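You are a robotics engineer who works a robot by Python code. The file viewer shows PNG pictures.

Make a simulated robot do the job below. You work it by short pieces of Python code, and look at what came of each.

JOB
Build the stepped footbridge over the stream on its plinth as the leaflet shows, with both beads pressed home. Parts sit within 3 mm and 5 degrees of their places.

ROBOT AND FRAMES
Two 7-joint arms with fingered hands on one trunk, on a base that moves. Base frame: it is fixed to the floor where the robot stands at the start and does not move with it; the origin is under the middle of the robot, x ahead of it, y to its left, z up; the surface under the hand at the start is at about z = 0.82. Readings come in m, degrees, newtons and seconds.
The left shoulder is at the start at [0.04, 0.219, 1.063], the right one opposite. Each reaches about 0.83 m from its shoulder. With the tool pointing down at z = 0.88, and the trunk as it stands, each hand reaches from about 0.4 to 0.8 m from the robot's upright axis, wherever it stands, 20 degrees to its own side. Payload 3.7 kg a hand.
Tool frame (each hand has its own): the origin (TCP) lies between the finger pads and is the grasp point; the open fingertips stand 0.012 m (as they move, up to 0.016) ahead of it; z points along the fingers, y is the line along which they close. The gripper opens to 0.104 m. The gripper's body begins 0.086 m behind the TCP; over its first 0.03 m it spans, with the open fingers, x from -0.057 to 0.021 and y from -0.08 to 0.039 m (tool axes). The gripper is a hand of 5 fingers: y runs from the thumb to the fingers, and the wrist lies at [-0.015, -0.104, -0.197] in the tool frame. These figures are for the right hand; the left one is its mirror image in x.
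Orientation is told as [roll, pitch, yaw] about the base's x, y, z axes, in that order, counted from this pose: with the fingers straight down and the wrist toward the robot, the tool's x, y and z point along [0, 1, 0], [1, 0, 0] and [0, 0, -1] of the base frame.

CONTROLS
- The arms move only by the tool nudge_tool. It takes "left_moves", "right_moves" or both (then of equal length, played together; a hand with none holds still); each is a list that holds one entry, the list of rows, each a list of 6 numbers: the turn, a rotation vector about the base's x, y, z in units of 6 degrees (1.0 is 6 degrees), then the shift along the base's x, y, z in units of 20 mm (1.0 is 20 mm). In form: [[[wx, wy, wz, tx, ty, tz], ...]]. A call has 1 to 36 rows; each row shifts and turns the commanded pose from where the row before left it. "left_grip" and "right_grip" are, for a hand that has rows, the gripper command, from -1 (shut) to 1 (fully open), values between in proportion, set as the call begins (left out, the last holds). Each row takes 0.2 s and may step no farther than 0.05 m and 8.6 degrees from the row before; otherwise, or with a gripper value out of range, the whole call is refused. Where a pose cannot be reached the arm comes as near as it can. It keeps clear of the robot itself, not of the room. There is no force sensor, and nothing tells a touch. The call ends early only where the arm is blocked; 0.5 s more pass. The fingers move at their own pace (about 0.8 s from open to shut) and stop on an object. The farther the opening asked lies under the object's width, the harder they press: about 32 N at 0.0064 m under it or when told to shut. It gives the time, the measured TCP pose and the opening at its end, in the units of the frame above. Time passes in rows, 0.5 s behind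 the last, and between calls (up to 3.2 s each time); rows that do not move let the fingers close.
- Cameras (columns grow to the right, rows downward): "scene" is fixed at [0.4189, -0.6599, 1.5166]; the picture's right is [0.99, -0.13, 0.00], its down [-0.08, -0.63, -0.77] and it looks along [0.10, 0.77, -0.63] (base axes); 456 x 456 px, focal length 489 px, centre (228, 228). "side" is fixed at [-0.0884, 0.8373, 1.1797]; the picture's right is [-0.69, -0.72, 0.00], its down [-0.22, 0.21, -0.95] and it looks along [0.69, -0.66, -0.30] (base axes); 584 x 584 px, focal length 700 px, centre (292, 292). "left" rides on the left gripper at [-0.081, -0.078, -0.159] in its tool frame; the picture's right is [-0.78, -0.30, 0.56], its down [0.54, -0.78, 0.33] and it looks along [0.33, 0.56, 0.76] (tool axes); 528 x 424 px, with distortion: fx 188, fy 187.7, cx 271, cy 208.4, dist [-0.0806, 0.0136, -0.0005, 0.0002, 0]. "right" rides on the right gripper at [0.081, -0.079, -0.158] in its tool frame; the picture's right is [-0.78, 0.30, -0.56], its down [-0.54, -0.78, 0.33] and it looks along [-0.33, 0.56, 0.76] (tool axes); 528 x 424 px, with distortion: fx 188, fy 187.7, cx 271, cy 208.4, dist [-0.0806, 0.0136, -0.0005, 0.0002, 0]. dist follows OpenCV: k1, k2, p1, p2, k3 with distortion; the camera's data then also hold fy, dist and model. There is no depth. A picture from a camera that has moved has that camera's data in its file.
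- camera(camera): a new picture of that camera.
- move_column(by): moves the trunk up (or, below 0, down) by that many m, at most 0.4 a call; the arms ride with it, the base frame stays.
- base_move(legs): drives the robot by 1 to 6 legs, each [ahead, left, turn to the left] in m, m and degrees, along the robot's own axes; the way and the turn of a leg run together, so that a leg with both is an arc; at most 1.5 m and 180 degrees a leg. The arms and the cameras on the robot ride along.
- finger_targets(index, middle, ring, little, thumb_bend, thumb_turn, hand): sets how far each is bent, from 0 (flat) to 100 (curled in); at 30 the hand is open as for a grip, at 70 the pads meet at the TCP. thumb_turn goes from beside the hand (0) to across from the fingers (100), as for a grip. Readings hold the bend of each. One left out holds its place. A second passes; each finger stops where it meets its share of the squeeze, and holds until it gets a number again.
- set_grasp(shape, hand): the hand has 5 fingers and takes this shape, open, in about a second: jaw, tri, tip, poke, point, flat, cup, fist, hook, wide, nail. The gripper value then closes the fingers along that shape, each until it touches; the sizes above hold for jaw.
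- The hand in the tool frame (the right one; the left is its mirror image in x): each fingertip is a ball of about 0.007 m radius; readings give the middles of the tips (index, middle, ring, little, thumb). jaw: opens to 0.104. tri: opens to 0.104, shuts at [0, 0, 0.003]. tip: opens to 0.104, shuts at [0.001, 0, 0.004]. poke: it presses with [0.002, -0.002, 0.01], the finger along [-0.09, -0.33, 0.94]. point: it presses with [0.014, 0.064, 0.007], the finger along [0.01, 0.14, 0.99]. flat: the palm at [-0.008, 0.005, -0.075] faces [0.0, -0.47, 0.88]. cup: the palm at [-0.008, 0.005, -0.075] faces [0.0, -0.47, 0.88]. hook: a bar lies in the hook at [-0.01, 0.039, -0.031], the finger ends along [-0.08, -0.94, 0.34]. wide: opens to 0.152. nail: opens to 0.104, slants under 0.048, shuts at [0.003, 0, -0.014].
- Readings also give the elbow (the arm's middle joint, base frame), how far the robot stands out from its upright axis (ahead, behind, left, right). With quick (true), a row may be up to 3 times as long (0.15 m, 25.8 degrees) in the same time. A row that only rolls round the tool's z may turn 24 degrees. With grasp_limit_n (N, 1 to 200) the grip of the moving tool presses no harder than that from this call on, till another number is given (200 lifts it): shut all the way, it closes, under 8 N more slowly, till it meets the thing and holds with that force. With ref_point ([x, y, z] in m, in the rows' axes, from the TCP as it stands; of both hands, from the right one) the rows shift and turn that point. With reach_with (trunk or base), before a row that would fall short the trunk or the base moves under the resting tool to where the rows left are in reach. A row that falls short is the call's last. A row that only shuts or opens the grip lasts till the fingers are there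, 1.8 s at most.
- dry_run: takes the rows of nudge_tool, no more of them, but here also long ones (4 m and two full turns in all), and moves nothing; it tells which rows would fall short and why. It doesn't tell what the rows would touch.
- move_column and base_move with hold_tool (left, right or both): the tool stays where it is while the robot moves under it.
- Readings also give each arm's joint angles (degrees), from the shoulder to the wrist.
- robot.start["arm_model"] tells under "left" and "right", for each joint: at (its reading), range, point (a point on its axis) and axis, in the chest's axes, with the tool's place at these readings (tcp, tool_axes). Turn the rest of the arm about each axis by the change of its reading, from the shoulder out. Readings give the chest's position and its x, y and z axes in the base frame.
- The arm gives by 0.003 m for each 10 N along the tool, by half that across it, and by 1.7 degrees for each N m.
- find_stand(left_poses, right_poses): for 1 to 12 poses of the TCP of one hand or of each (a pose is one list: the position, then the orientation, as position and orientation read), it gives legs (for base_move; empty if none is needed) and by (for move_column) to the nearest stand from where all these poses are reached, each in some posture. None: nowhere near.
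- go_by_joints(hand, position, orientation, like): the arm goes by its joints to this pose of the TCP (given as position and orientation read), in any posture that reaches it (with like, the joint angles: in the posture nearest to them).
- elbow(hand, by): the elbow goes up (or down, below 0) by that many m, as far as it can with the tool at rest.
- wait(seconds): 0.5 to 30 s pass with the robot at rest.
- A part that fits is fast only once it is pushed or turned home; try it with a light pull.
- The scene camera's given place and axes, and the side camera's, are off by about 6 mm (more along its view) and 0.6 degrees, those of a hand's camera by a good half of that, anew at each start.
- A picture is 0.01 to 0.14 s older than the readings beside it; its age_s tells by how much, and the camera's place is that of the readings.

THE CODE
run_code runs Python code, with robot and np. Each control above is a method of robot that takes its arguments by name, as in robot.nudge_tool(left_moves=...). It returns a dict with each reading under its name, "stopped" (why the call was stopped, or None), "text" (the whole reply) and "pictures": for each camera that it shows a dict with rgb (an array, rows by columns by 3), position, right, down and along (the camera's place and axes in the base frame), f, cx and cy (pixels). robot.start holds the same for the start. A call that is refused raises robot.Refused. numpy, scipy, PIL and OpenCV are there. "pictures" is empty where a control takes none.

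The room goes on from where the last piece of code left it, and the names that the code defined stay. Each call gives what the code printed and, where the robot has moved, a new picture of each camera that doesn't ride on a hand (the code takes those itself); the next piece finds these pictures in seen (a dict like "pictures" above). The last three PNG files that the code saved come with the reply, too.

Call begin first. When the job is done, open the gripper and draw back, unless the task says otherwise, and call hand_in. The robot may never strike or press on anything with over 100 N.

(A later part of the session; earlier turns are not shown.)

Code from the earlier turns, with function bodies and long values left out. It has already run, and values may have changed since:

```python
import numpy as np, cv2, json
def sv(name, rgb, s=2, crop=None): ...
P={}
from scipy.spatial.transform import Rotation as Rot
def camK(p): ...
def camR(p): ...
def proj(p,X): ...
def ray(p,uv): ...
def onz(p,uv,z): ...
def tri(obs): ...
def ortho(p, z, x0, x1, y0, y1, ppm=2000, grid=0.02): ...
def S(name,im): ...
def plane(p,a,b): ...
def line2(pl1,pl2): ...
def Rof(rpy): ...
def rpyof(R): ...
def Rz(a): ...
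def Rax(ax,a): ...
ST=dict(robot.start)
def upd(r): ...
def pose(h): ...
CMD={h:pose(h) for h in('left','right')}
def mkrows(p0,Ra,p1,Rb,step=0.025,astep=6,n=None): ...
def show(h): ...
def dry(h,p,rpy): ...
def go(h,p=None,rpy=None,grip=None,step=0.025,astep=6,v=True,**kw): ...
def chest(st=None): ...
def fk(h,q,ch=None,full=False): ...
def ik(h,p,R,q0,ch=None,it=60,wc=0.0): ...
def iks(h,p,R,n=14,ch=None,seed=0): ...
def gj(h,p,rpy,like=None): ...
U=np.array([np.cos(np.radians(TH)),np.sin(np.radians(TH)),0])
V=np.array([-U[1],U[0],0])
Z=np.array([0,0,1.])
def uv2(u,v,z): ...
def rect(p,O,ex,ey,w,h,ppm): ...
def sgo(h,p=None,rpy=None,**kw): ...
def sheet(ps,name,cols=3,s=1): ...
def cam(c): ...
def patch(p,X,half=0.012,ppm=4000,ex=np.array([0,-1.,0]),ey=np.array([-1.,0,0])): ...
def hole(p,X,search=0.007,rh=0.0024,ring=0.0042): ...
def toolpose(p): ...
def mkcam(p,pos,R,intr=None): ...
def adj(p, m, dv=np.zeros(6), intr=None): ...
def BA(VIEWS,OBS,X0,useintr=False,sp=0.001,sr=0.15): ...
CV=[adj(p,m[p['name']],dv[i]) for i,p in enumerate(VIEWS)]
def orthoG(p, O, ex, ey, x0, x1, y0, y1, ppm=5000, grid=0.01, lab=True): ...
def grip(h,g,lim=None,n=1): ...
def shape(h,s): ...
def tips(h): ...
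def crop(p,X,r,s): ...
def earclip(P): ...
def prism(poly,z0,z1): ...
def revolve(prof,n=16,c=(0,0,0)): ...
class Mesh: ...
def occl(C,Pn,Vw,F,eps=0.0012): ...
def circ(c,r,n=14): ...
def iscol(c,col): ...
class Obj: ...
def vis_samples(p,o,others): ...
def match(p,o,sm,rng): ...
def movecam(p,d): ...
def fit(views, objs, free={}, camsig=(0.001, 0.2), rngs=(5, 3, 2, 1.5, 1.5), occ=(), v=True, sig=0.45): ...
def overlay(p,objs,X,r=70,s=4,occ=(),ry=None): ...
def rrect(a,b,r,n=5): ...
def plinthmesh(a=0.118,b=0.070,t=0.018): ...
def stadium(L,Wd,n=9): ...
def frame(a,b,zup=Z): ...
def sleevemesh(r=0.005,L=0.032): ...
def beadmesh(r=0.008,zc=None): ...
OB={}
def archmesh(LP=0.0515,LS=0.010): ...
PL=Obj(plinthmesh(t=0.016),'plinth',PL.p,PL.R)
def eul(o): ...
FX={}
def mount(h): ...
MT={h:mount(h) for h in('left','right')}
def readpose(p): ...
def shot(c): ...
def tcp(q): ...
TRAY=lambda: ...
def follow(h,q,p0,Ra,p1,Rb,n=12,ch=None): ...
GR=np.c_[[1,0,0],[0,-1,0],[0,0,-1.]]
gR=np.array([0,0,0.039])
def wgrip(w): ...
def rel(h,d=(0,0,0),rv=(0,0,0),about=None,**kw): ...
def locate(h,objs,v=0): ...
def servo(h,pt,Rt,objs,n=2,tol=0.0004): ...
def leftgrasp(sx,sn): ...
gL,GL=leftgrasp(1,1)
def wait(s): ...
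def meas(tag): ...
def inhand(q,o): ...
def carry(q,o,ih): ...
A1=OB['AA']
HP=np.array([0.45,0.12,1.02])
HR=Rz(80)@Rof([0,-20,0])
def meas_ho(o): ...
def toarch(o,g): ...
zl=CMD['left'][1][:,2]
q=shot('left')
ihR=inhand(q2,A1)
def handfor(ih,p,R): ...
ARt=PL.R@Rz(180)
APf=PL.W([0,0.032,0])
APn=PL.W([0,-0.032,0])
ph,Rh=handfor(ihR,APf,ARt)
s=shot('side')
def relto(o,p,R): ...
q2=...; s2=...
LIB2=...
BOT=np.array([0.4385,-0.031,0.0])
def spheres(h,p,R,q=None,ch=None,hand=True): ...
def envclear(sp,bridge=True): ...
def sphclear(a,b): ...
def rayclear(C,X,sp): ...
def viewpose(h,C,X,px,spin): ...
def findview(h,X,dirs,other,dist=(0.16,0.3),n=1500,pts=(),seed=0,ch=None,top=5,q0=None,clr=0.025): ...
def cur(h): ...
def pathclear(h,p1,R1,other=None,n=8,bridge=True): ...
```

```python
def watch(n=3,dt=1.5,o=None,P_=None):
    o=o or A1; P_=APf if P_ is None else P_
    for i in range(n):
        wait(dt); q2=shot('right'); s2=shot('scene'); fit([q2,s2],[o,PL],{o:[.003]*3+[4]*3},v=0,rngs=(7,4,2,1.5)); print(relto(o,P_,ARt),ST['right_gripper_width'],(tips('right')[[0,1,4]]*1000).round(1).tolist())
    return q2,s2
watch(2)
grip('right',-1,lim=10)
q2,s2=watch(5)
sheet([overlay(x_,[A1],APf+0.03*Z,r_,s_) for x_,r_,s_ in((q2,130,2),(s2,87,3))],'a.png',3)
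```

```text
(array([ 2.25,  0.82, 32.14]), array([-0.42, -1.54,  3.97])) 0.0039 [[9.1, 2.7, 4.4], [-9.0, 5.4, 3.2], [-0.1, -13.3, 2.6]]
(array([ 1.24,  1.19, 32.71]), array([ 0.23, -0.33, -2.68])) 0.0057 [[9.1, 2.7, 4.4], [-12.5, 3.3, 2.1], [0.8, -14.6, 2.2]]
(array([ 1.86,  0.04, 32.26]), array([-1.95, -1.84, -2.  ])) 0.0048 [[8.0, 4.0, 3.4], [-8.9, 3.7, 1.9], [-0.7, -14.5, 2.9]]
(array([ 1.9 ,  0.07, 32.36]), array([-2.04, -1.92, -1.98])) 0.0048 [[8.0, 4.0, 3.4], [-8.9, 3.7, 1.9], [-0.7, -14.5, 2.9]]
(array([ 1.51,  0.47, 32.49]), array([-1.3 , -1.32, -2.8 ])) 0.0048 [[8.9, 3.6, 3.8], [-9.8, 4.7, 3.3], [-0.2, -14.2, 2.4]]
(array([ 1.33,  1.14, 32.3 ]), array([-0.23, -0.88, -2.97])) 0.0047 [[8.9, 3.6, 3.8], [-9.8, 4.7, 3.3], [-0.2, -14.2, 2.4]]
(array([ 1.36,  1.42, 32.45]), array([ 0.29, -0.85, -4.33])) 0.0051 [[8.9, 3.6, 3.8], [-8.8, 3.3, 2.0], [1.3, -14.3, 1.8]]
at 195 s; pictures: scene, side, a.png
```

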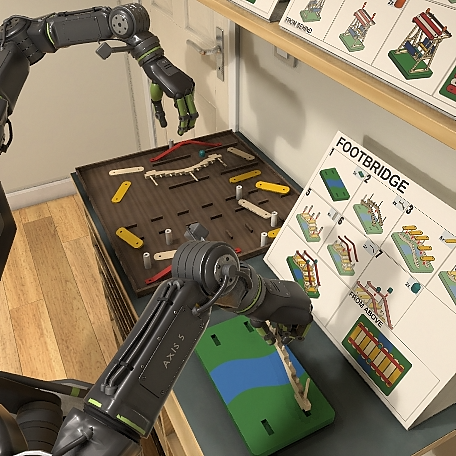

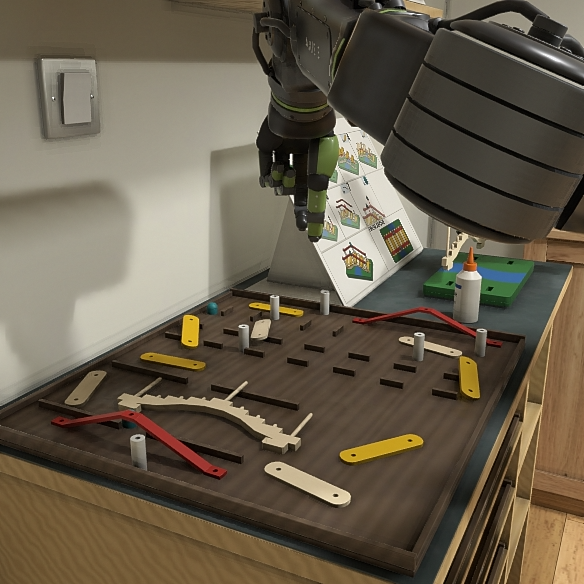

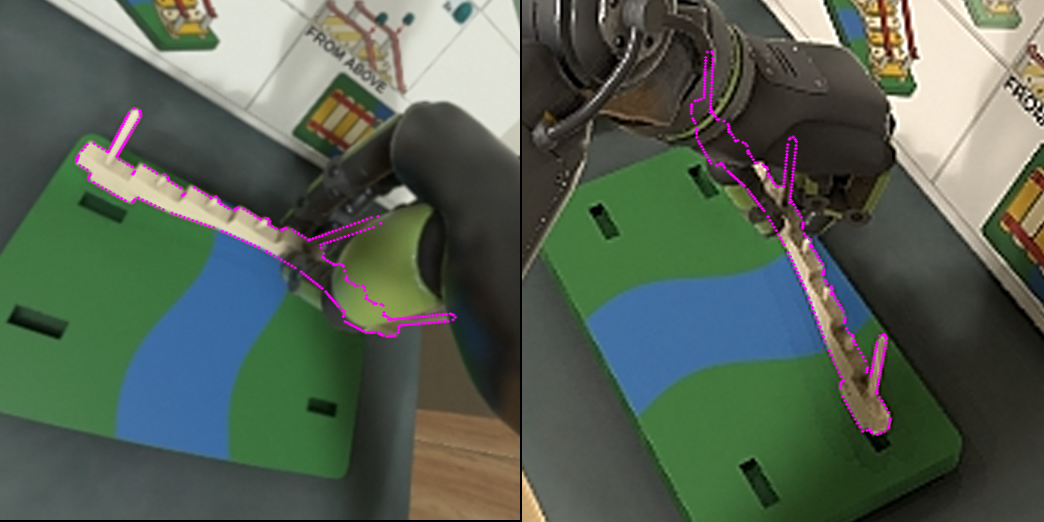

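```python
grip('left',wgrip(0.008)); print(ST['left_bend'],(tips('left')*1000).round(1).tolist())
for b in(67,68.5,70):
    upd(robot.finger_targets(hand='left',index=b,middle=b,thumb_bend=b)); print(ST['left_bend'],(tips('left')*1000).round(1).tolist(),ST['left_gripper_width'])
shape('left','tri')
print(ST['right_bend'])
grip('right',wgrip(0.0045),lim=6)
q2,s2=watch(6); print(ST['right_bend'])
```

```text
[68.0, 68.0, 95.0, 96.0, 66.0, 100.0] [[-8.7, 10.6, 4.6], [8.8, 10.5, 4.4], [24.8, -7.0, -55.9], [36.5, -7.9, -61.4], [0.3, -9.2, 1.9]]
[67.0, 67.0, 95.0, 96.0, 67.0, 100.0] [[-5.5, 10.1, 4.2], [11.3, 11.1, 3.6], [25.0, -7.4, -55.1], [35.7, -7.9, -60.6], [0.3, -12.4, 3.5]] 0.0089
[69.0, 68.0, 95.0, 96.0, 68.0, 100.0] [[-6.2, 9.2, 4.0], [10.9, 10.7, 3.6], [25.0, -7.4, -55.1], [35.7, -7.9, -60.6], [0.6, -10.8, 3.1]] 0.0055
[70.0, 70.0, 95.0, 96.0, 70.0, 100.0] [[-4.5, 7.3, 3.8], [10.9, 6.9, 4.3], [25.0, -7.4, -55.1], [35.7, -7.9, -60.6], [0.5, -7.9, 3.6]] 0.0009
[70.0, 71.0, 100.0, 100.0, 65.0, 100.0]
(array([ 2.86,  0.9 , 32.13]), array([-0.76, -2.81, -1.74])) 0.0067 [[9.5, 5.2, 3.7], [-7.7, 6.0, 2.7], [-0.2, -16.4, 2.9]]
(array([ 3.02,  0.35, 31.31]), array([-0.1 , -3.72, -1.89])) 0.0047 [[9.5, 5.2, 3.7], [-9.0, 6.5, 2.7], [-0.8, -14.5, 3.0]]
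(array([ 1.69,  1.53, 31.38]), array([ 0.03, -1.42, -1.74])) 0.0043 [[9.5, 5.2, 3.7], [-7.6, 6.0, 2.8], [0.3, -15.5, 2.9]]
(array([ 1.69,  1.49, 31.21]), array([ 0.05, -1.39, -1.75])) 0.0043 [[9.5, 5.2, 3.7], [-7.6, 6.0, 2.8], [0.3, -15.5, 2.9]]
(array([ 1.68,  1.49, 31.21]), array([ 0.04, -1.4 , -1.75])) 0.0043 [[9.5, 5.2, 3.7], [-7.6, 6.0, 2.8], [0.3, -15.5, 2.9]]
(array([ 1.69,  1.53, 31.37]), array([ 0.06, -1.41, -1.74])) 0.0043 [[9.5, 5.2, 3.7], [-7.6, 6.0, 2.8], [0.3, -15.5, 2.9]]
[70.0, 70.0, 96.0, 97.0, 64.0, 100.0]
at 214 s; pictures: scene, side
```

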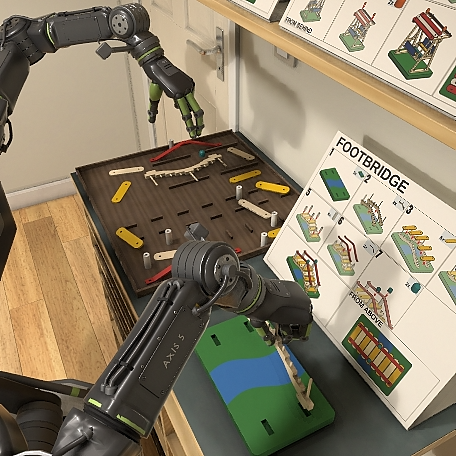

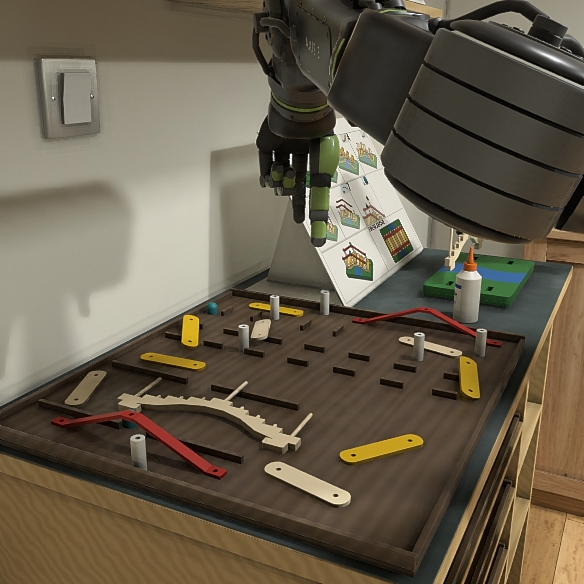

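```python
BUILT=[]
def obsv(h,o,cams,sg=(.002,3),rngs=(4,2.5,1.5,1.5),v=0,stat=None):
    vs=[shot(c) for c in cams]
    fit(vs,[o]+([PL]+BUILT if stat is None else stat),{o:[sg[0]]*3+[sg[1]]*3},v=v,rngs=rngs); return vs
def moveobj(h,o,p,R,gain=1.0,**kw):
    dR=R@o.R.T; t=pose(h)[0]; d=(p-o.p)+(dR@(t-o.p)-(t-o.p))
    r=rel(h,d*gain,np.degrees(Rot.from_matrix(dR).as_rotvec())*gain,v=False,**kw); o.p=np.array(p,float); o.R=R.copy(); return r
def feat_err(o,p,R,F): return np.array([(R.T@(o.W(f)-(p+R@np.array(f))))*1000 for f in F])
def align(h,o,p,R,cams,F,tol=0.35,n=6,ztol=0.9,**kw):
    for i in range(n):
        moveobj(h,o,p,R,step=0.01); vs=obsv(h,o,cams,**kw); e=feat_err(o,p,R,F); print('  err',e.round(2).tolist(),relto(o,p,R)[1])
        if np.abs(e[:,:2]).max()<tol and np.abs(e[:,2]).max()<ztol: break
    return vs
FA=[(0.088,0,-0.01),(-0.088,0,-0.01)]
sgo('left',(0.45,0.10,1.0),(0,0,-75)); print(pathclear('left',(0.47,0.04,1.0),Rof((0,-20,-85))))
CAMS=['right','scene','left']
vs=align('right',A1,APf+0.02*Z,ARt,CAMS,FA,tol=1,n=2)
vs=align('right',A1,APf+0.013*Z,ARt,CAMS,FA)
sheet([overlay(x_,[A1],APf+0.01*Z,r_,s_) for x_,r_,s_ in((vs[0],130,2),(vs[1],87,3),(vs[2],65,4))],'a.png',3)
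```

```text
left p [0.4485 0.0986 1.0012] err mm [-1.5 -1.4  1.2] rpy [0.3, -0.2, -75.1] aerr [-0.1 -0.3 -0.1] w 0.097
(np.float64(0.030579199440439117), 'shelf')
  err [[0.63, -0.57, 1.12], [0.63, -0.68, 0.95]] [-0.25 -0.06  0.04]
  err [[0.09, 0.78, 1.02], [0.09, 0.33, 0.05]] [ 0.07 -0.32  0.15]
  err [[0.64, 0.26, -0.42], [0.64, -0.18, 0.33]] [-0.2   0.24  0.15]
  err [[-0.82, -0.87, -0.57], [-0.82, 0.33, 0.04]] [-0.06  0.2  -0.39]
  err [[0.79, 0.96, 0.68], [0.79, 0.52, 0.39]] [ 0.19 -0.1   0.14]
  err [[0.44, -0.46, 0.6], [0.44, -0.73, -0.1]] [-0.1  -0.23  0.09]
  err [[-0.3, -0.09, -0.56], [-0.29, -0.47, -0.14]] [-0.12  0.14  0.13]
  err [[-0.54, -0.72, -0.86], [-0.53, 0.58, -0.54]] [ 0.04  0.1  -0.42]
at 233 s; pictures: scene, side, a.png
```

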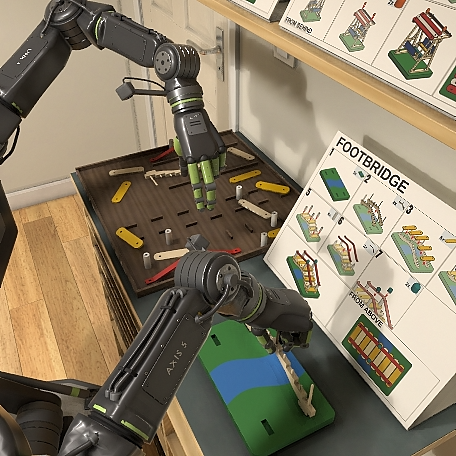

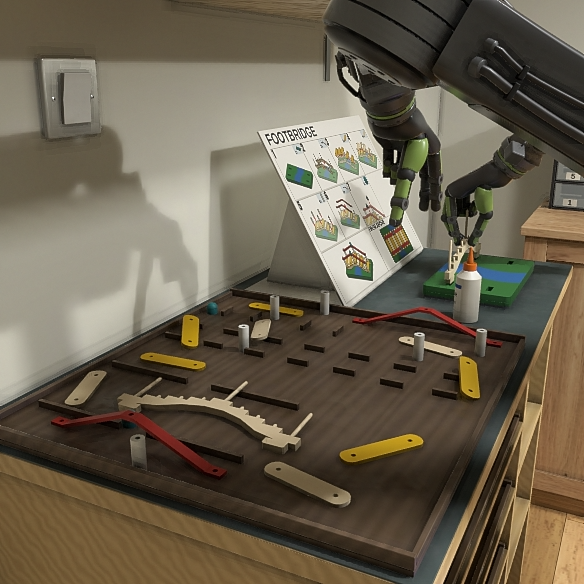

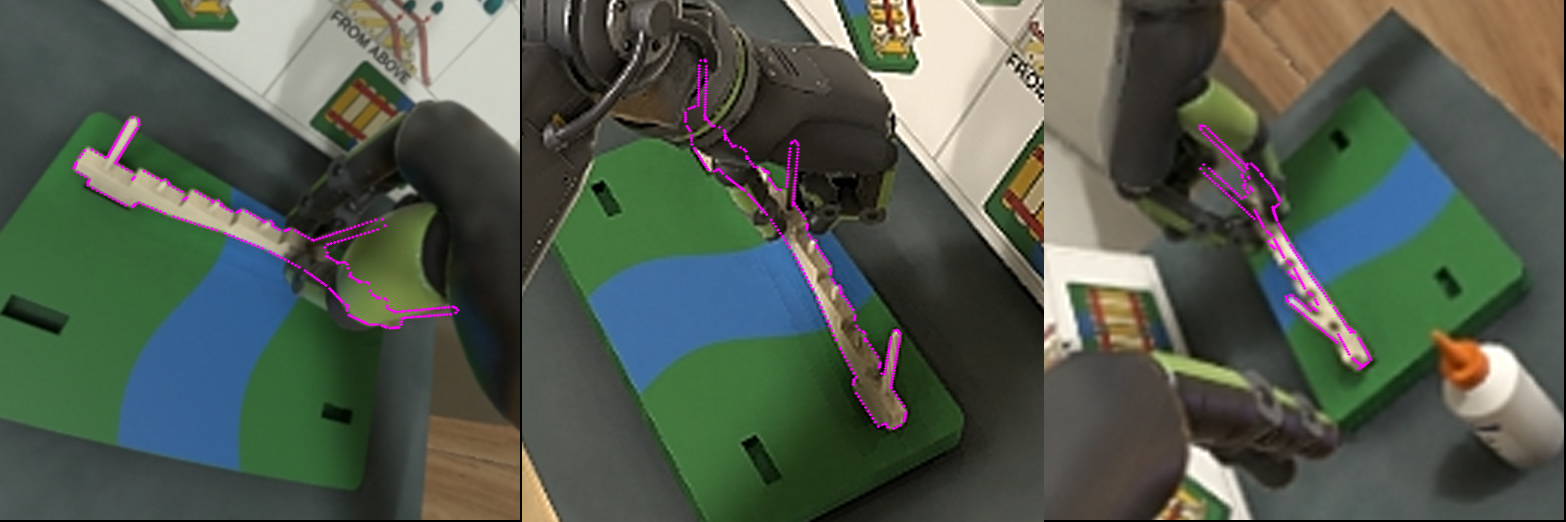

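```python
def stepto(h,o,p,R,gxy=0.6,rtol=0.25,gr=0.6,**kw):
    rv=np.degrees(Rot.from_matrix(R@o.R.T).as_rotvec()); rv=rv*gr if np.abs(rv).max()>rtol else rv*0
    dR=Rot.from_rotvec(np.radians(rv)).as_matrix(); t=pose(h)[0]; d=p-o.p; d[:2]*=gxy
    r=rel(h,d+(dR@(t-o.p)-(t-o.p)),rv,v=False,**kw); o.p=o.p+d; o.R=dR@o.R; return r
for hz in(0.0115,0.0095,0.0075):
    stepto('right',A1,APf+hz*Z,ARt); vs=obsv('right',A1,CAMS); print(hz,feat_err(A1,APf,ARt,FA).round(2).tolist(),relto(A1,APf,ARt)[1],(inhand(vs[0],A1)[0]*1000).round(1))
sheet([overlay(x_,[A1],APf+0.01*Z,r_,s_) for x_,r_,s_ in((vs[0],130,2),(vs[1],87,3),(vs[2],65,4))],'a.png',3)
```

```text
0.0115 [[-0.46, 0.17, 12.05], [-0.46, -0.11, 12.14]] [-0.02  0.03  0.09] [ 4.6 -7.5 41.2]
0.0095 [[-0.05, -0.2, 8.93], [-0.05, -0.36, 8.71]] [ 0.01 -0.07  0.05] [ 4.6 -7.6 41.4]
0.0075 [[-0.24, 0.04, 7.7], [-0.24, -0.26, 7.33]] [ 0.03 -0.12  0.1 ] [ 4.8 -7.5 41.3]
at 239 s; pictures: scene, side, a.png
```

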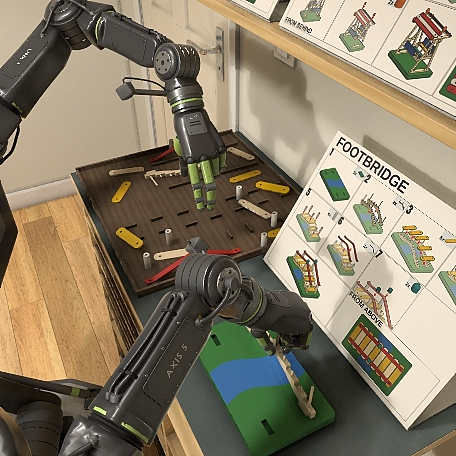

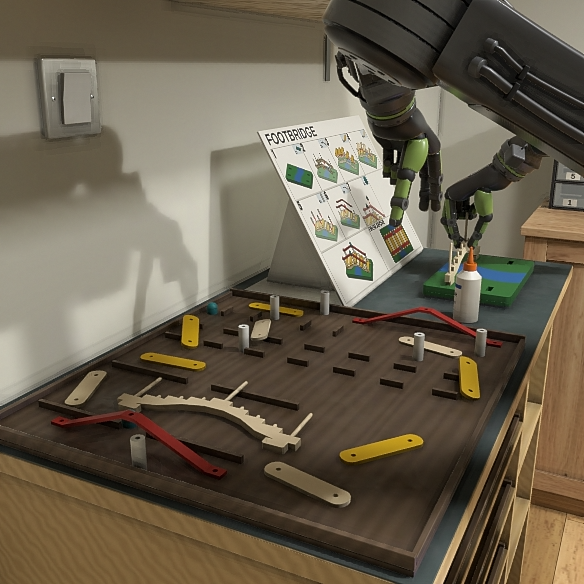

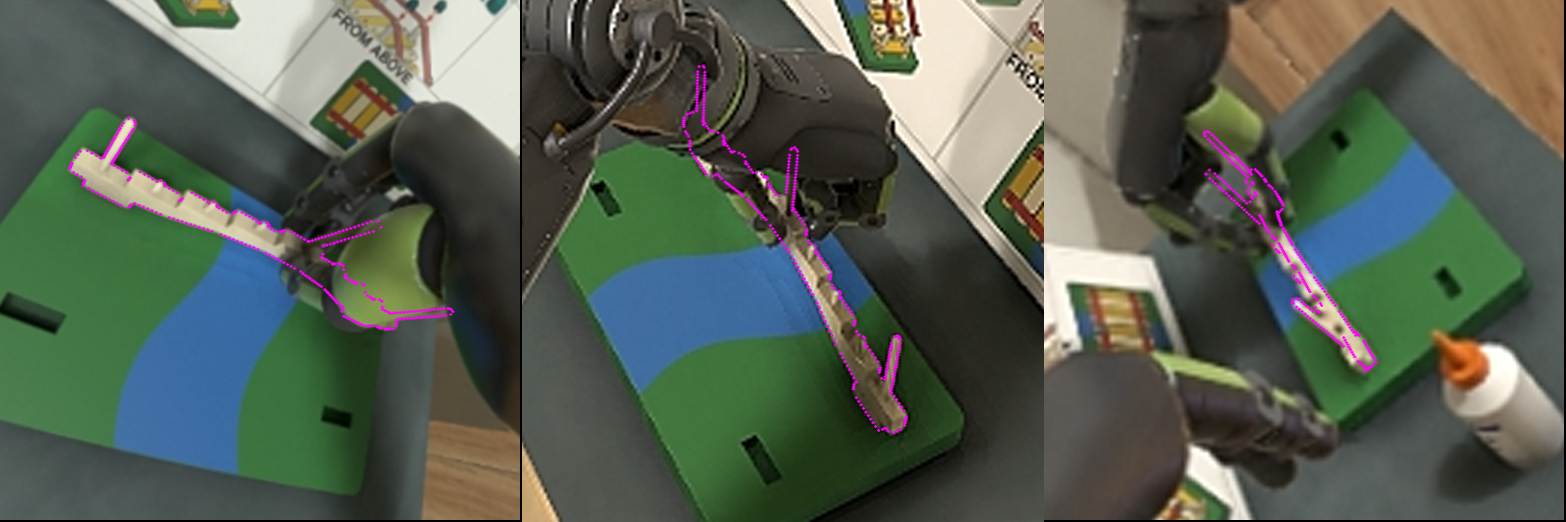

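```python
for hz in(0.004,0.001,-0.001):
    stepto('right',A1,APf+hz*Z,ARt); 
    if A1.p[2]<APf[2]: A1.p[2]=APf[2]
    vs=obsv('right',A1,CAMS); print(hz,feat_err(A1,APf,ARt,FA).round(2).tolist(),relto(A1,APf,ARt)[1],(inhand(vs[0],A1)[0]*1000).round(1))
sheet([overlay(x_,[A1],APf+0.01*Z,r_,s_,occ=[PL]) for x_,r_,s_ in((vs[0],130,2),(vs[1],87,3),(shot('side'),52,5))],'a.png',3)
```

```text
0.004 [[0.25, -0.08, 3.93], [0.25, -0.52, 3.71]] [ 0.13 -0.07  0.14] [ 4.7 -7.6 41.1]
0.001 [[-0.13, -0.02, 1.21], [-0.13, -0.35, 1.6]] [0.16 0.13 0.11] [ 4.6 -7.5 41.3]
-0.001 [[0.12, -0.26, 0.6], [0.12, -0.47, -0.04]] [-0.13 -0.21  0.07] [ 4.9 -7.4 40.9]
at 246 s; pictures: scene, side, a.png
```

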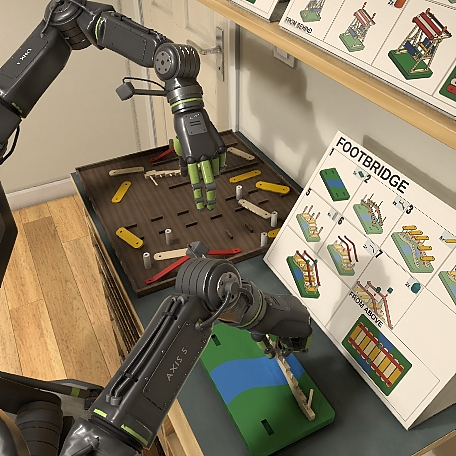

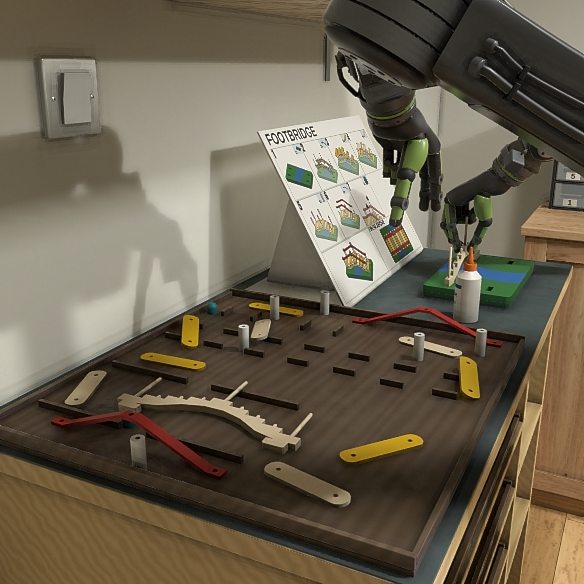

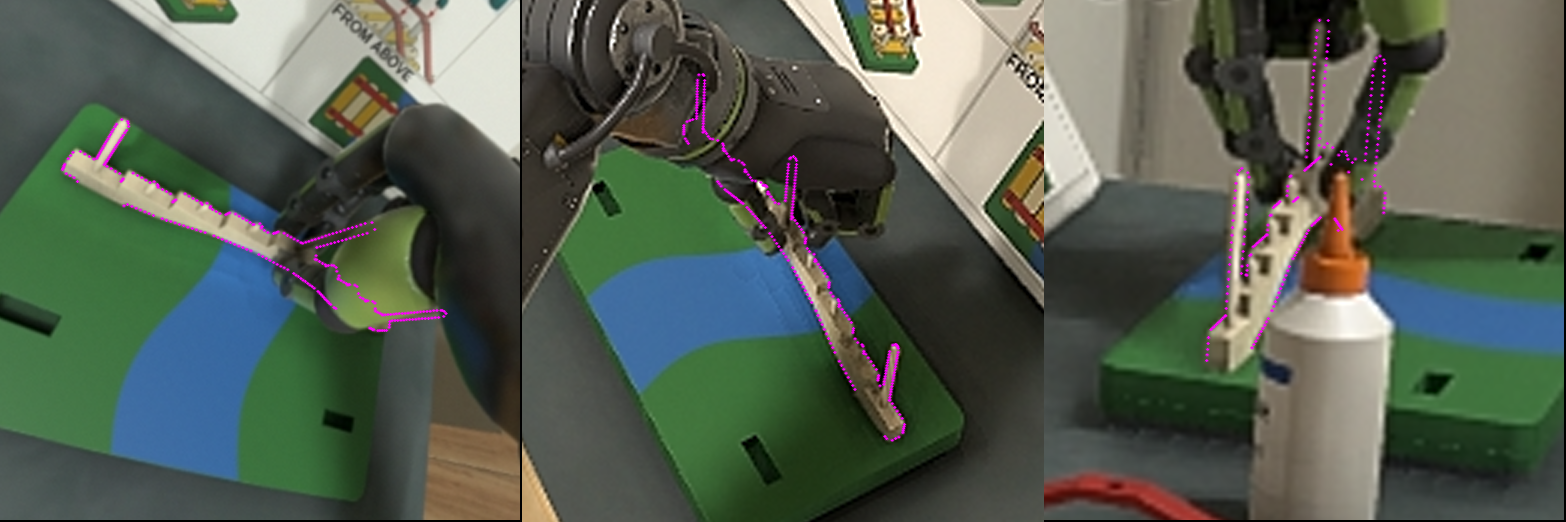

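```python
grip('right',wgrip(0.03)); rel('right',(0,0,0.075),step=0.012,v=False)
vs=obsv('right',A1,CAMS+['side']); print(feat_err(A1,APf,ARt,FA).round(2).tolist(),relto(A1,APf,ARt))
BUILT.append(A1)
sgo('right',(0.45,-0.28,1.03),(0,0,40))
A2=OB['AB']; pt=A2.W(gL); Rt=A2.R@GL; print(pt,rpyof(Rt))
sgo('left',(0.42,0.36,0.98),(0,0,0)); show('left')
print(dry('left',pt+0.1*Z,Rt)); print(pathclear('left',pt+0.1*Z,Rt))
```

```text
[[0.24, -0.2, 0.61], [0.24, -0.68, -0.65]] (array([ 0.17, -0.33, -0.02]), array([-0.61, -0.41,  0.15]))
right p [ 0.4492 -0.2824  1.0287] err mm [-0.8 -2.4 -1.3] rpy [0.2, 0.1, 40.0] aerr [ 0.1  0.2 -0. ] w 0.0286
[0.3959 0.4227 0.8365] [-2.1706  3.8791 82.4483]
left p [0.4188 0.3601 0.9802] err mm [-1.2  0.1  0.2] rpy [0.0, 0.0, -0.2] aerr [ 0.   0.  -0.2] w 0.097
left p [0.4188 0.3601 0.9802] rpy [0.0, 0.0, -0.2] w 0.097 q [-2.4, 105.6, 16.5, 121.1, 88.3, -63.5, 38.9] t 257.7
every row is in reach
left fingertips at the last pose, as now bent (base frame): [[0.413, 0.478, 0.929], [0.395, 0.481, 0.927], [0.369, 0.422, 0.99], [0.358, 0.423, 0.996], [0.389, 0.363, 0.938]]
(np.float64(0.055833290662857055), 'tray')
at 258 s; pictures: scene, side
```

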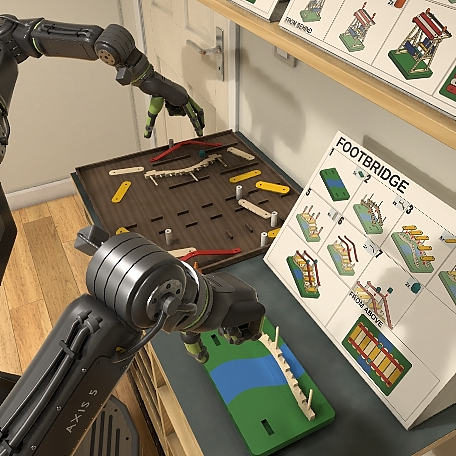

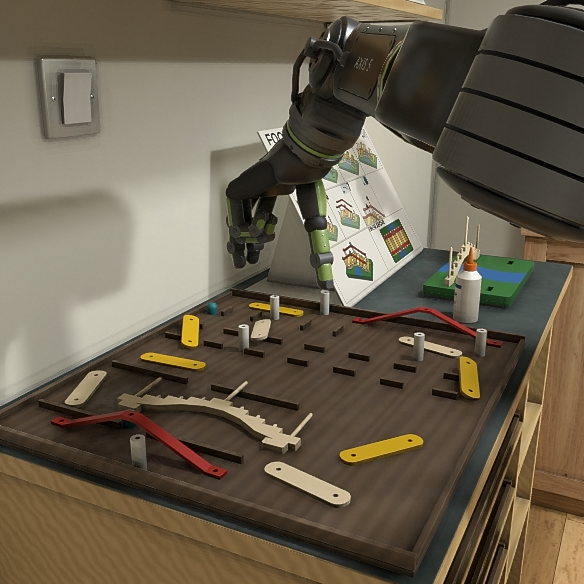

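```python
def servo(h,pt,Rt,objs,n=3,tol=0.0005,g=0.65):
    for i in range(n+1):
        q=locate(h,objs); t,R=tcp(q); d=pt-t; rv=np.degrees(Rot.from_matrix(Rt@R.T).as_rotvec())
        if i==n or (np.abs(d).max()<tol and np.abs(rv).max()<0.5): break
        rel(h,d*(g if np.abs(d).max()<0.002 else 0.9),rv*0.8 if np.abs(rv).max()>0.4 else rv*0,v=False)
    print('  servo',i,'err mm',(d*1000).round(2),'deg',rv.round(2),'sd',q['sd'][:3].round(2))
    return q
pt[2]=0.8388
grip('left',wgrip(0.034))
sgo('left',pt+0.08*Z,Rt); go('left',pt+0.02*Z,Rt,v=False)
q=servo('left',pt+0.02*Z,Rt,TRAY())
rel('left',(0,0,-0.019),step=0.008,v=False); q=servo('left',pt+0.0003*Z,Rt,TRAY(),2)
s=shot('side'); im1=overlay(s,[],pt,60,6)
grip('left',wgrip(0.008),lim=8); print(ST['left_gripper_width'],tips('left')[[0,1,4]]*1000)
A2.gone=True
vs=obsv('left',A2,['left','side'],stat=TRAY()); ih=inhand(vs[0],A2); print(ih[0]*1000,A2.p,eul(A2))
rel('left',(0,0,0.015),step=0.005)
q=locate('left',TRAY()); carry(q,A2,ih); vs=obsv('left',A2,['left','side','scene'],stat=TRAY(),rngs=(7,4,2,1.5)); ih=inhand(vs[0],A2); print(ih[0]*1000,A2.p,eul(A2))
sheet([im1,overlay(vs[1],[A2],pt,90,4)],'a.png',2)
```

```text
left p [0.3949 0.4226 0.9193] err mm [-1.  -0.1  0.5] rpy [-1.9, 3.9, 82.4] aerr [ 0.   0.3 -0.1] w 0.0344
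  servo 3 err mm [0.09 0.4  0.15] deg [-0.07 -0.11  0.19] sd [0.06 0.09 0.09]
  servo 2 err mm [ 0.25  0.34 -0.68] deg [-0.19 -0.14  0.18] sd [0.05 0.07 0.07]
0.016 [[ -8.7  13.1   3.5]
 [  9.   14.3   3.8]
 [ -0.7 -13.8   2.2]]
[-34.233   41.093    5.6843] [0.4359 0.4581 0.8319] [ -85.8    0.  -160.1]
left p [0.3954 0.4222 0.8535] err mm [-0.6  0.3  0.4] rpy [-2.0, 3.9, 82.3] aerr [ 0.   0.2 -0.2] w 0.0161
[-34.9018  39.8671   7.4371] [0.436  0.4571 0.8442] [ -85.2   -1.9 -161.4]
at 272 s; pictures: scene, side, a.png
```

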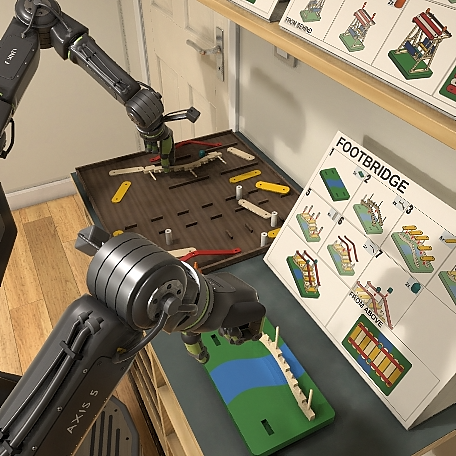

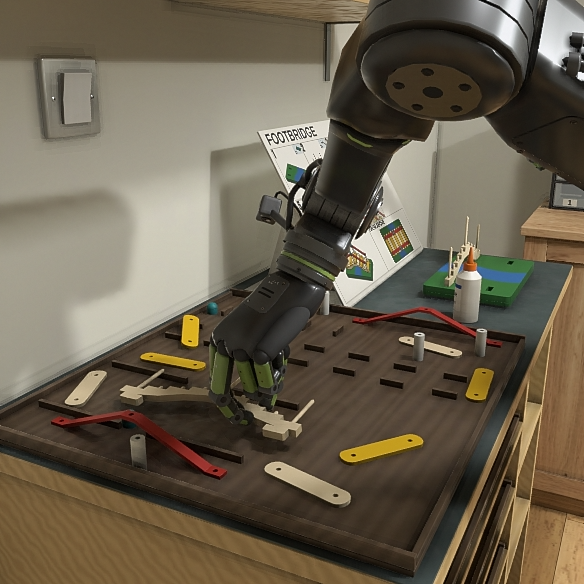

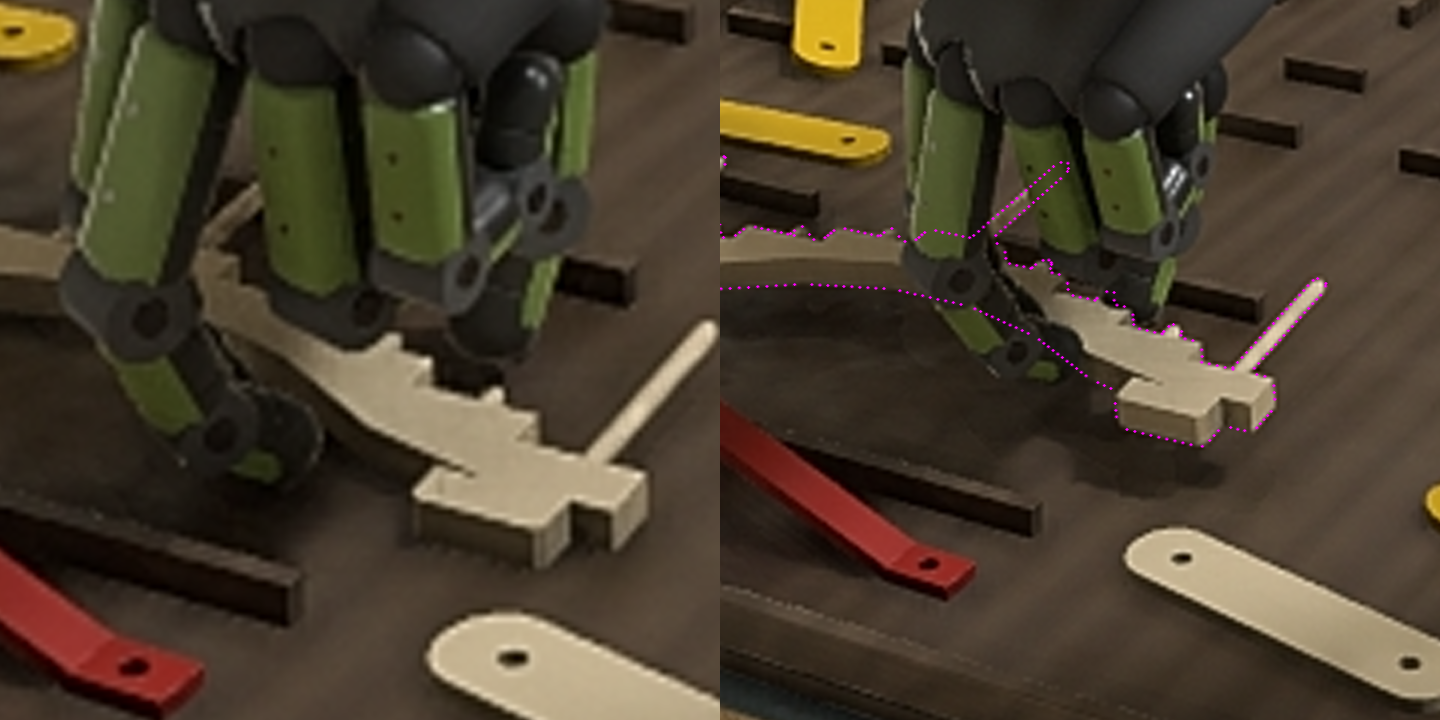

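```python
OB['Y4'].gone=True
rel('left',(0,0,0.11),step=0.015,v=False)
sgo('left',(0.45,0.32,0.97),(0,0,10),astep=4)
Ra=HR@GR.T; pa=HP-Ra@gR
Rl=Ra@ih[1].T; pl_=pa-Rl@ih[0]
r=sgo('left',pl_,Rl,astep=4); show('left')
grip('right',wgrip(0.034))
sgo('right',HP-0.085*HR[:,2]+[0,-0.12,0.0],HR,v=False); 
q=shot('left'); carry(q,A2,ih); q,q2,s=meas_ho(A2); print(relto(A2,pa,Ra))
sheet([overlay(x_,[A2],pa,r_,s_) for x_,r_,s_ in((q,130,2),(q2,130,2),(s,130,2))],'a.png',3)
```

```text
left p [0.4503 0.3185 0.9701] err mm [ 0.3 -1.5  0.1] rpy [0.1, 0.1, 9.9] aerr [ 0.1  0.1 -0.1] w 0.0152
left p [0.4027 0.1382 1.0035] err mm [-0.9 -1.8 -0.8] rpy [-50.2, 56.7, 26.9] aerr [0.1 0.3 0. ] w 0.0157
left p [0.4027 0.1382 1.0035] rpy [-50.2, 56.7, 26.9] w 0.0157 q [-32.2, 119.7, 38.5, 118.7, 136.2, -47.8, 98.9] t 282.4
(array([ 0.72,  2.27, -0.12]), array([-1.22, -0.12, -1.  ]))
at 286 s; pictures: scene, side, a.png
```

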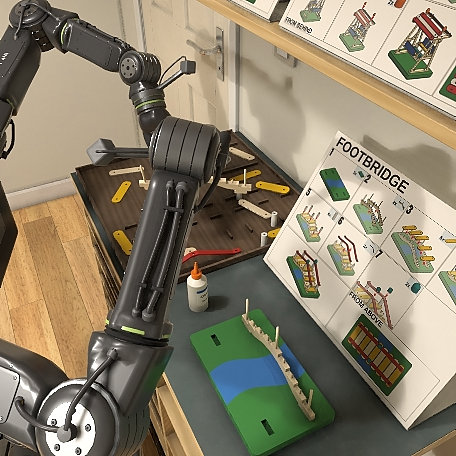

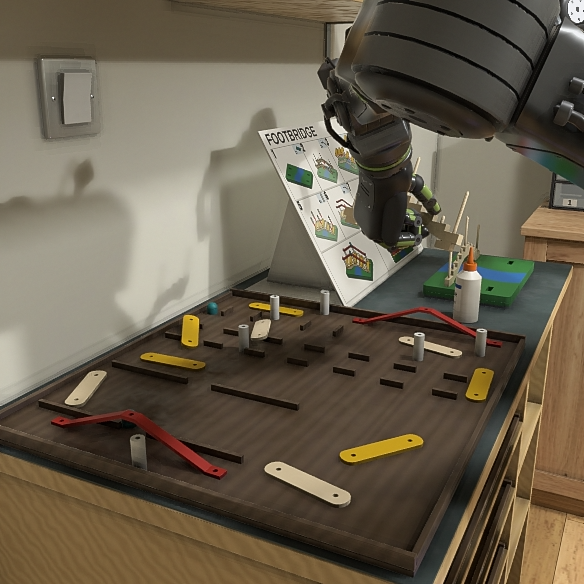

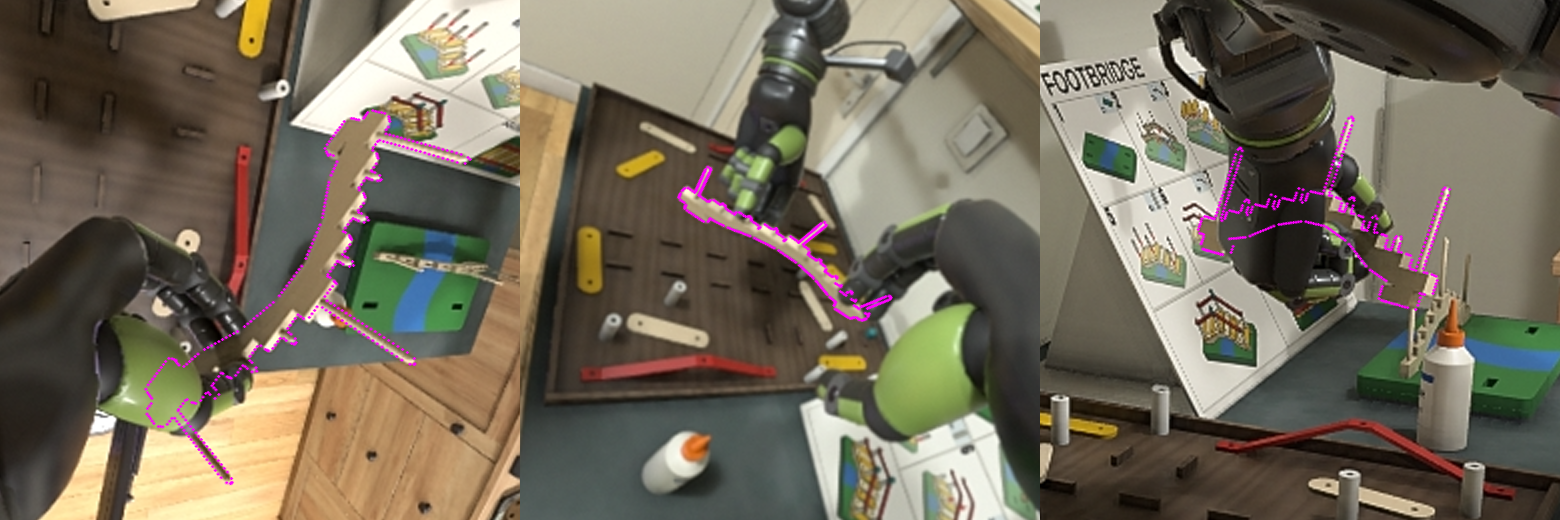

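```python
Rt=A2.R@GR; sgo('right',A2.W(gR)-0.075*Rt[:,2],Rt,v=False)
d,rv=toarch(A2,gR+[0,0,0.03]); rel('right',d,rv,step=0.01,v=False)
d,rv=toarch(A2,gR); rel('right',d,rv*0,step=0.008,v=False)
d,rv=toarch(A2,gR)
if np.abs(d).max()>0.0009: rel('right',d*0.7,v=False); d,rv=toarch(A2,gR)
grip('right',wgrip(0.0045),lim=6); wait(1); print(ST['right_gripper_width'],tips('right')[[0,1,4]]*1000)
d,rv=toarch(A2,gR); print(rv)
if ST['right_gripper_width']<0.0085:
    grip('left',wgrip(0.036))
    zl=CMD['left'][1][:,2]; rel('left',-0.03*zl,step=0.008,v=False); rel('left',-0.07*zl,v=False)
    q=shot('left'); q2=shot('right'); s=shot('side'); s2=shot('scene')
    fit([q,q2,s,s2],[A2],{A2:[.006]*3+[8]*3},v=1,rngs=(9,7,5,3,2,1.5))
    ihR=inhand(q2,A2); print(ihR[0]*1000,np.degrees(Rot.from_matrix(ihR[1]@GR).as_rotvec()),ST['right_gripper_width'],tips('right')[[0,1,4]]*1000)
    sheet([overlay(x_,[A2],A2.W([0,0,0.04]),r_,s_) for x_,r_,s_ in((q,100,2.6),(q2,130,2),(s,100,2.6))],'a.png',3)
```

```text
right in arch err [ 0.51  0.59 44.88]
right in arch err [ 0.71  1.79 30.28]
right in arch err [0.37 1.21 0.51]
right in arch err [0.49 0.67 0.67]
0.007 [[  8.7   7.6   4.6]
 [ -9.1   7.9   2.8]
 [ -0.7 -10.3   1.3]]
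right in arch err [ 0.4  -0.56 -0.14]
[-0.7234 -0.9385  1.2044]
 fit 0w:220/424(0.40) 1w:176/324(0.24) 2w:138/402(0.68) 3w:230/371(0.24)
[-0.9741 -2.2933 38.5749] [ 2.1303 -0.6577 -3.1687] 0.008 [[  9.1   7.6   3.2]
 [ -9.1   7.9   2.8]
 [ -0.7 -10.3   1.3]]
at 298 s; pictures: scene, side, a.png
```

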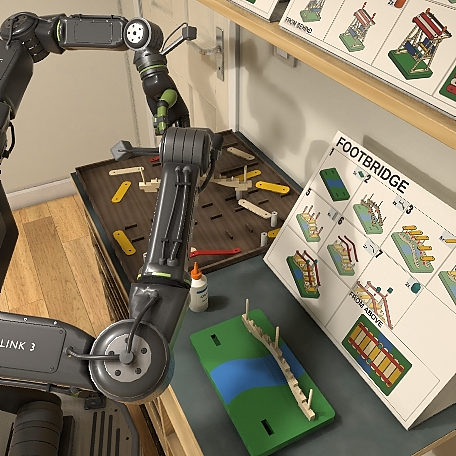

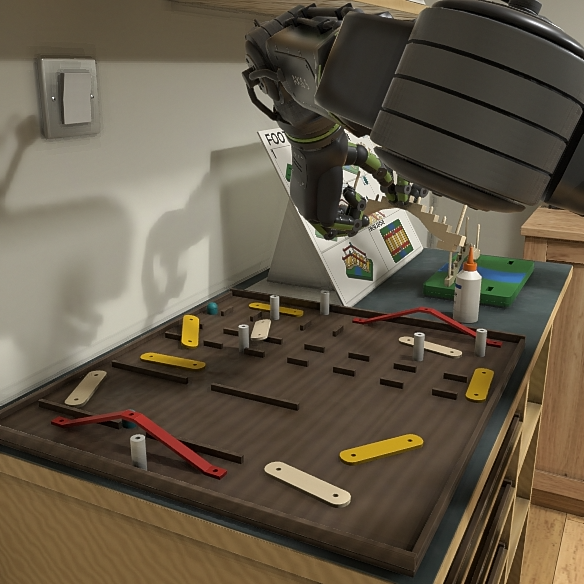

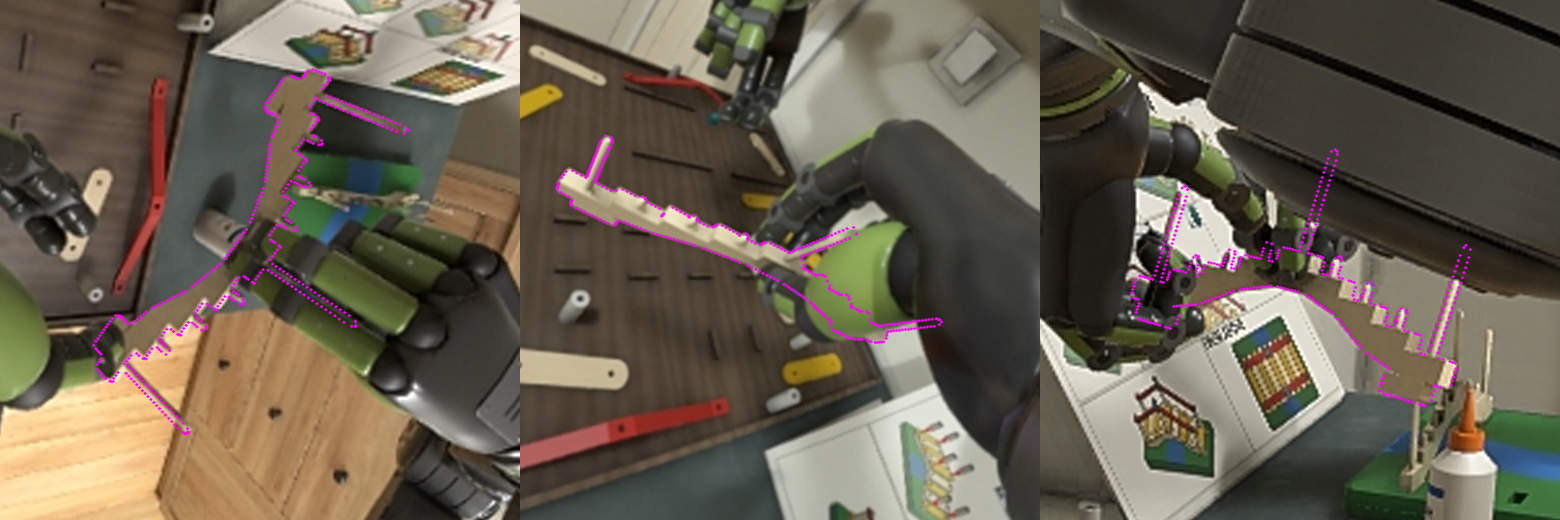

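```python
rel('left',(0,0.08,0.02),v=False)
sgo('left',(0.42,0.32,1.02),(0,0,-40),v=False)
ph,Rh=handfor(ihR,APn,ARt); print(ph,rpyof(Rh))
sgo('right',(0.45,-0.05,1.04),(0,0,45),astep=4,v=False); sgo('right',ph+0.15*Z-0.01*U,Rh,astep=4,v=False); sgo('right',ph+0.035*Z,Rh,step=0.015); show('right')
sgo('left',(0.45,0.10,1.0),(0,0,-75),v=False)
q2=locate('right',[PL]+BUILT); carry(q2,A2,ihR); vs=obsv('right',A2,CAMS,rngs=(7,4,2,1.5)); print(relto(A2,APn,ARt))
for hz in(0.022,0.015,0.013):
    stepto('right',A2,APn+hz*Z,ARt,gxy=0.8,gr=0.8); vs=obsv('right',A2,CAMS); print(hz,feat_err(A2,APn,ARt,FA).round(2).tolist(),relto(A2,APn,ARt)[1],(inhand(vs[0],A2)[0]*1000).round(1))
sheet([overlay(x_,[A2],APn+0.01*Z,r_,s_,occ=[PL]) for x_,r_,s_ in((vs[0],130,2),(vs[1],87,3),(vs[2],65,4))],'a.png',3)
```

```text
[ 0.49   -0.2123  0.8812] [ 0.7166 -2.111  16.0283]
right p [ 0.4884 -0.2143  0.9141] err mm [-1.6 -2.  -2.1] rpy [0.6, -2.1, 16.2] aerr [-0.1 -0.   0.2] w 0.007
right p [ 0.4884 -0.2143  0.9141] rpy [0.6, -2.1, 16.2] w 0.007 q [80.6, 60.9, -68.8, 117.4, 67.4, -72.8, 40.8] t 309.7
(array([-1.56,  0.43, 33.51]), array([-3.17, -1.74,  1.14]))
0.022 [[0.8, 0.46, 22.86], [0.81, 0.06, 21.53]] [-0.46 -0.43  0.13] [-0.6 -1.2 38. ]
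0.015 [[-0.03, -0.9, 14.91], [-0.03, 0.03, 14.68]] [-0.37 -0.07 -0.3 ] [-0.5 -1.  38.2]
0.013 [[-0.47, -0.89, 12.52], [-0.45, 0.43, 15.21]] [ 0.18  0.88 -0.43] [-1.1 -1.  37.9]
at 315 s; pictures: scene, side, a.png
```

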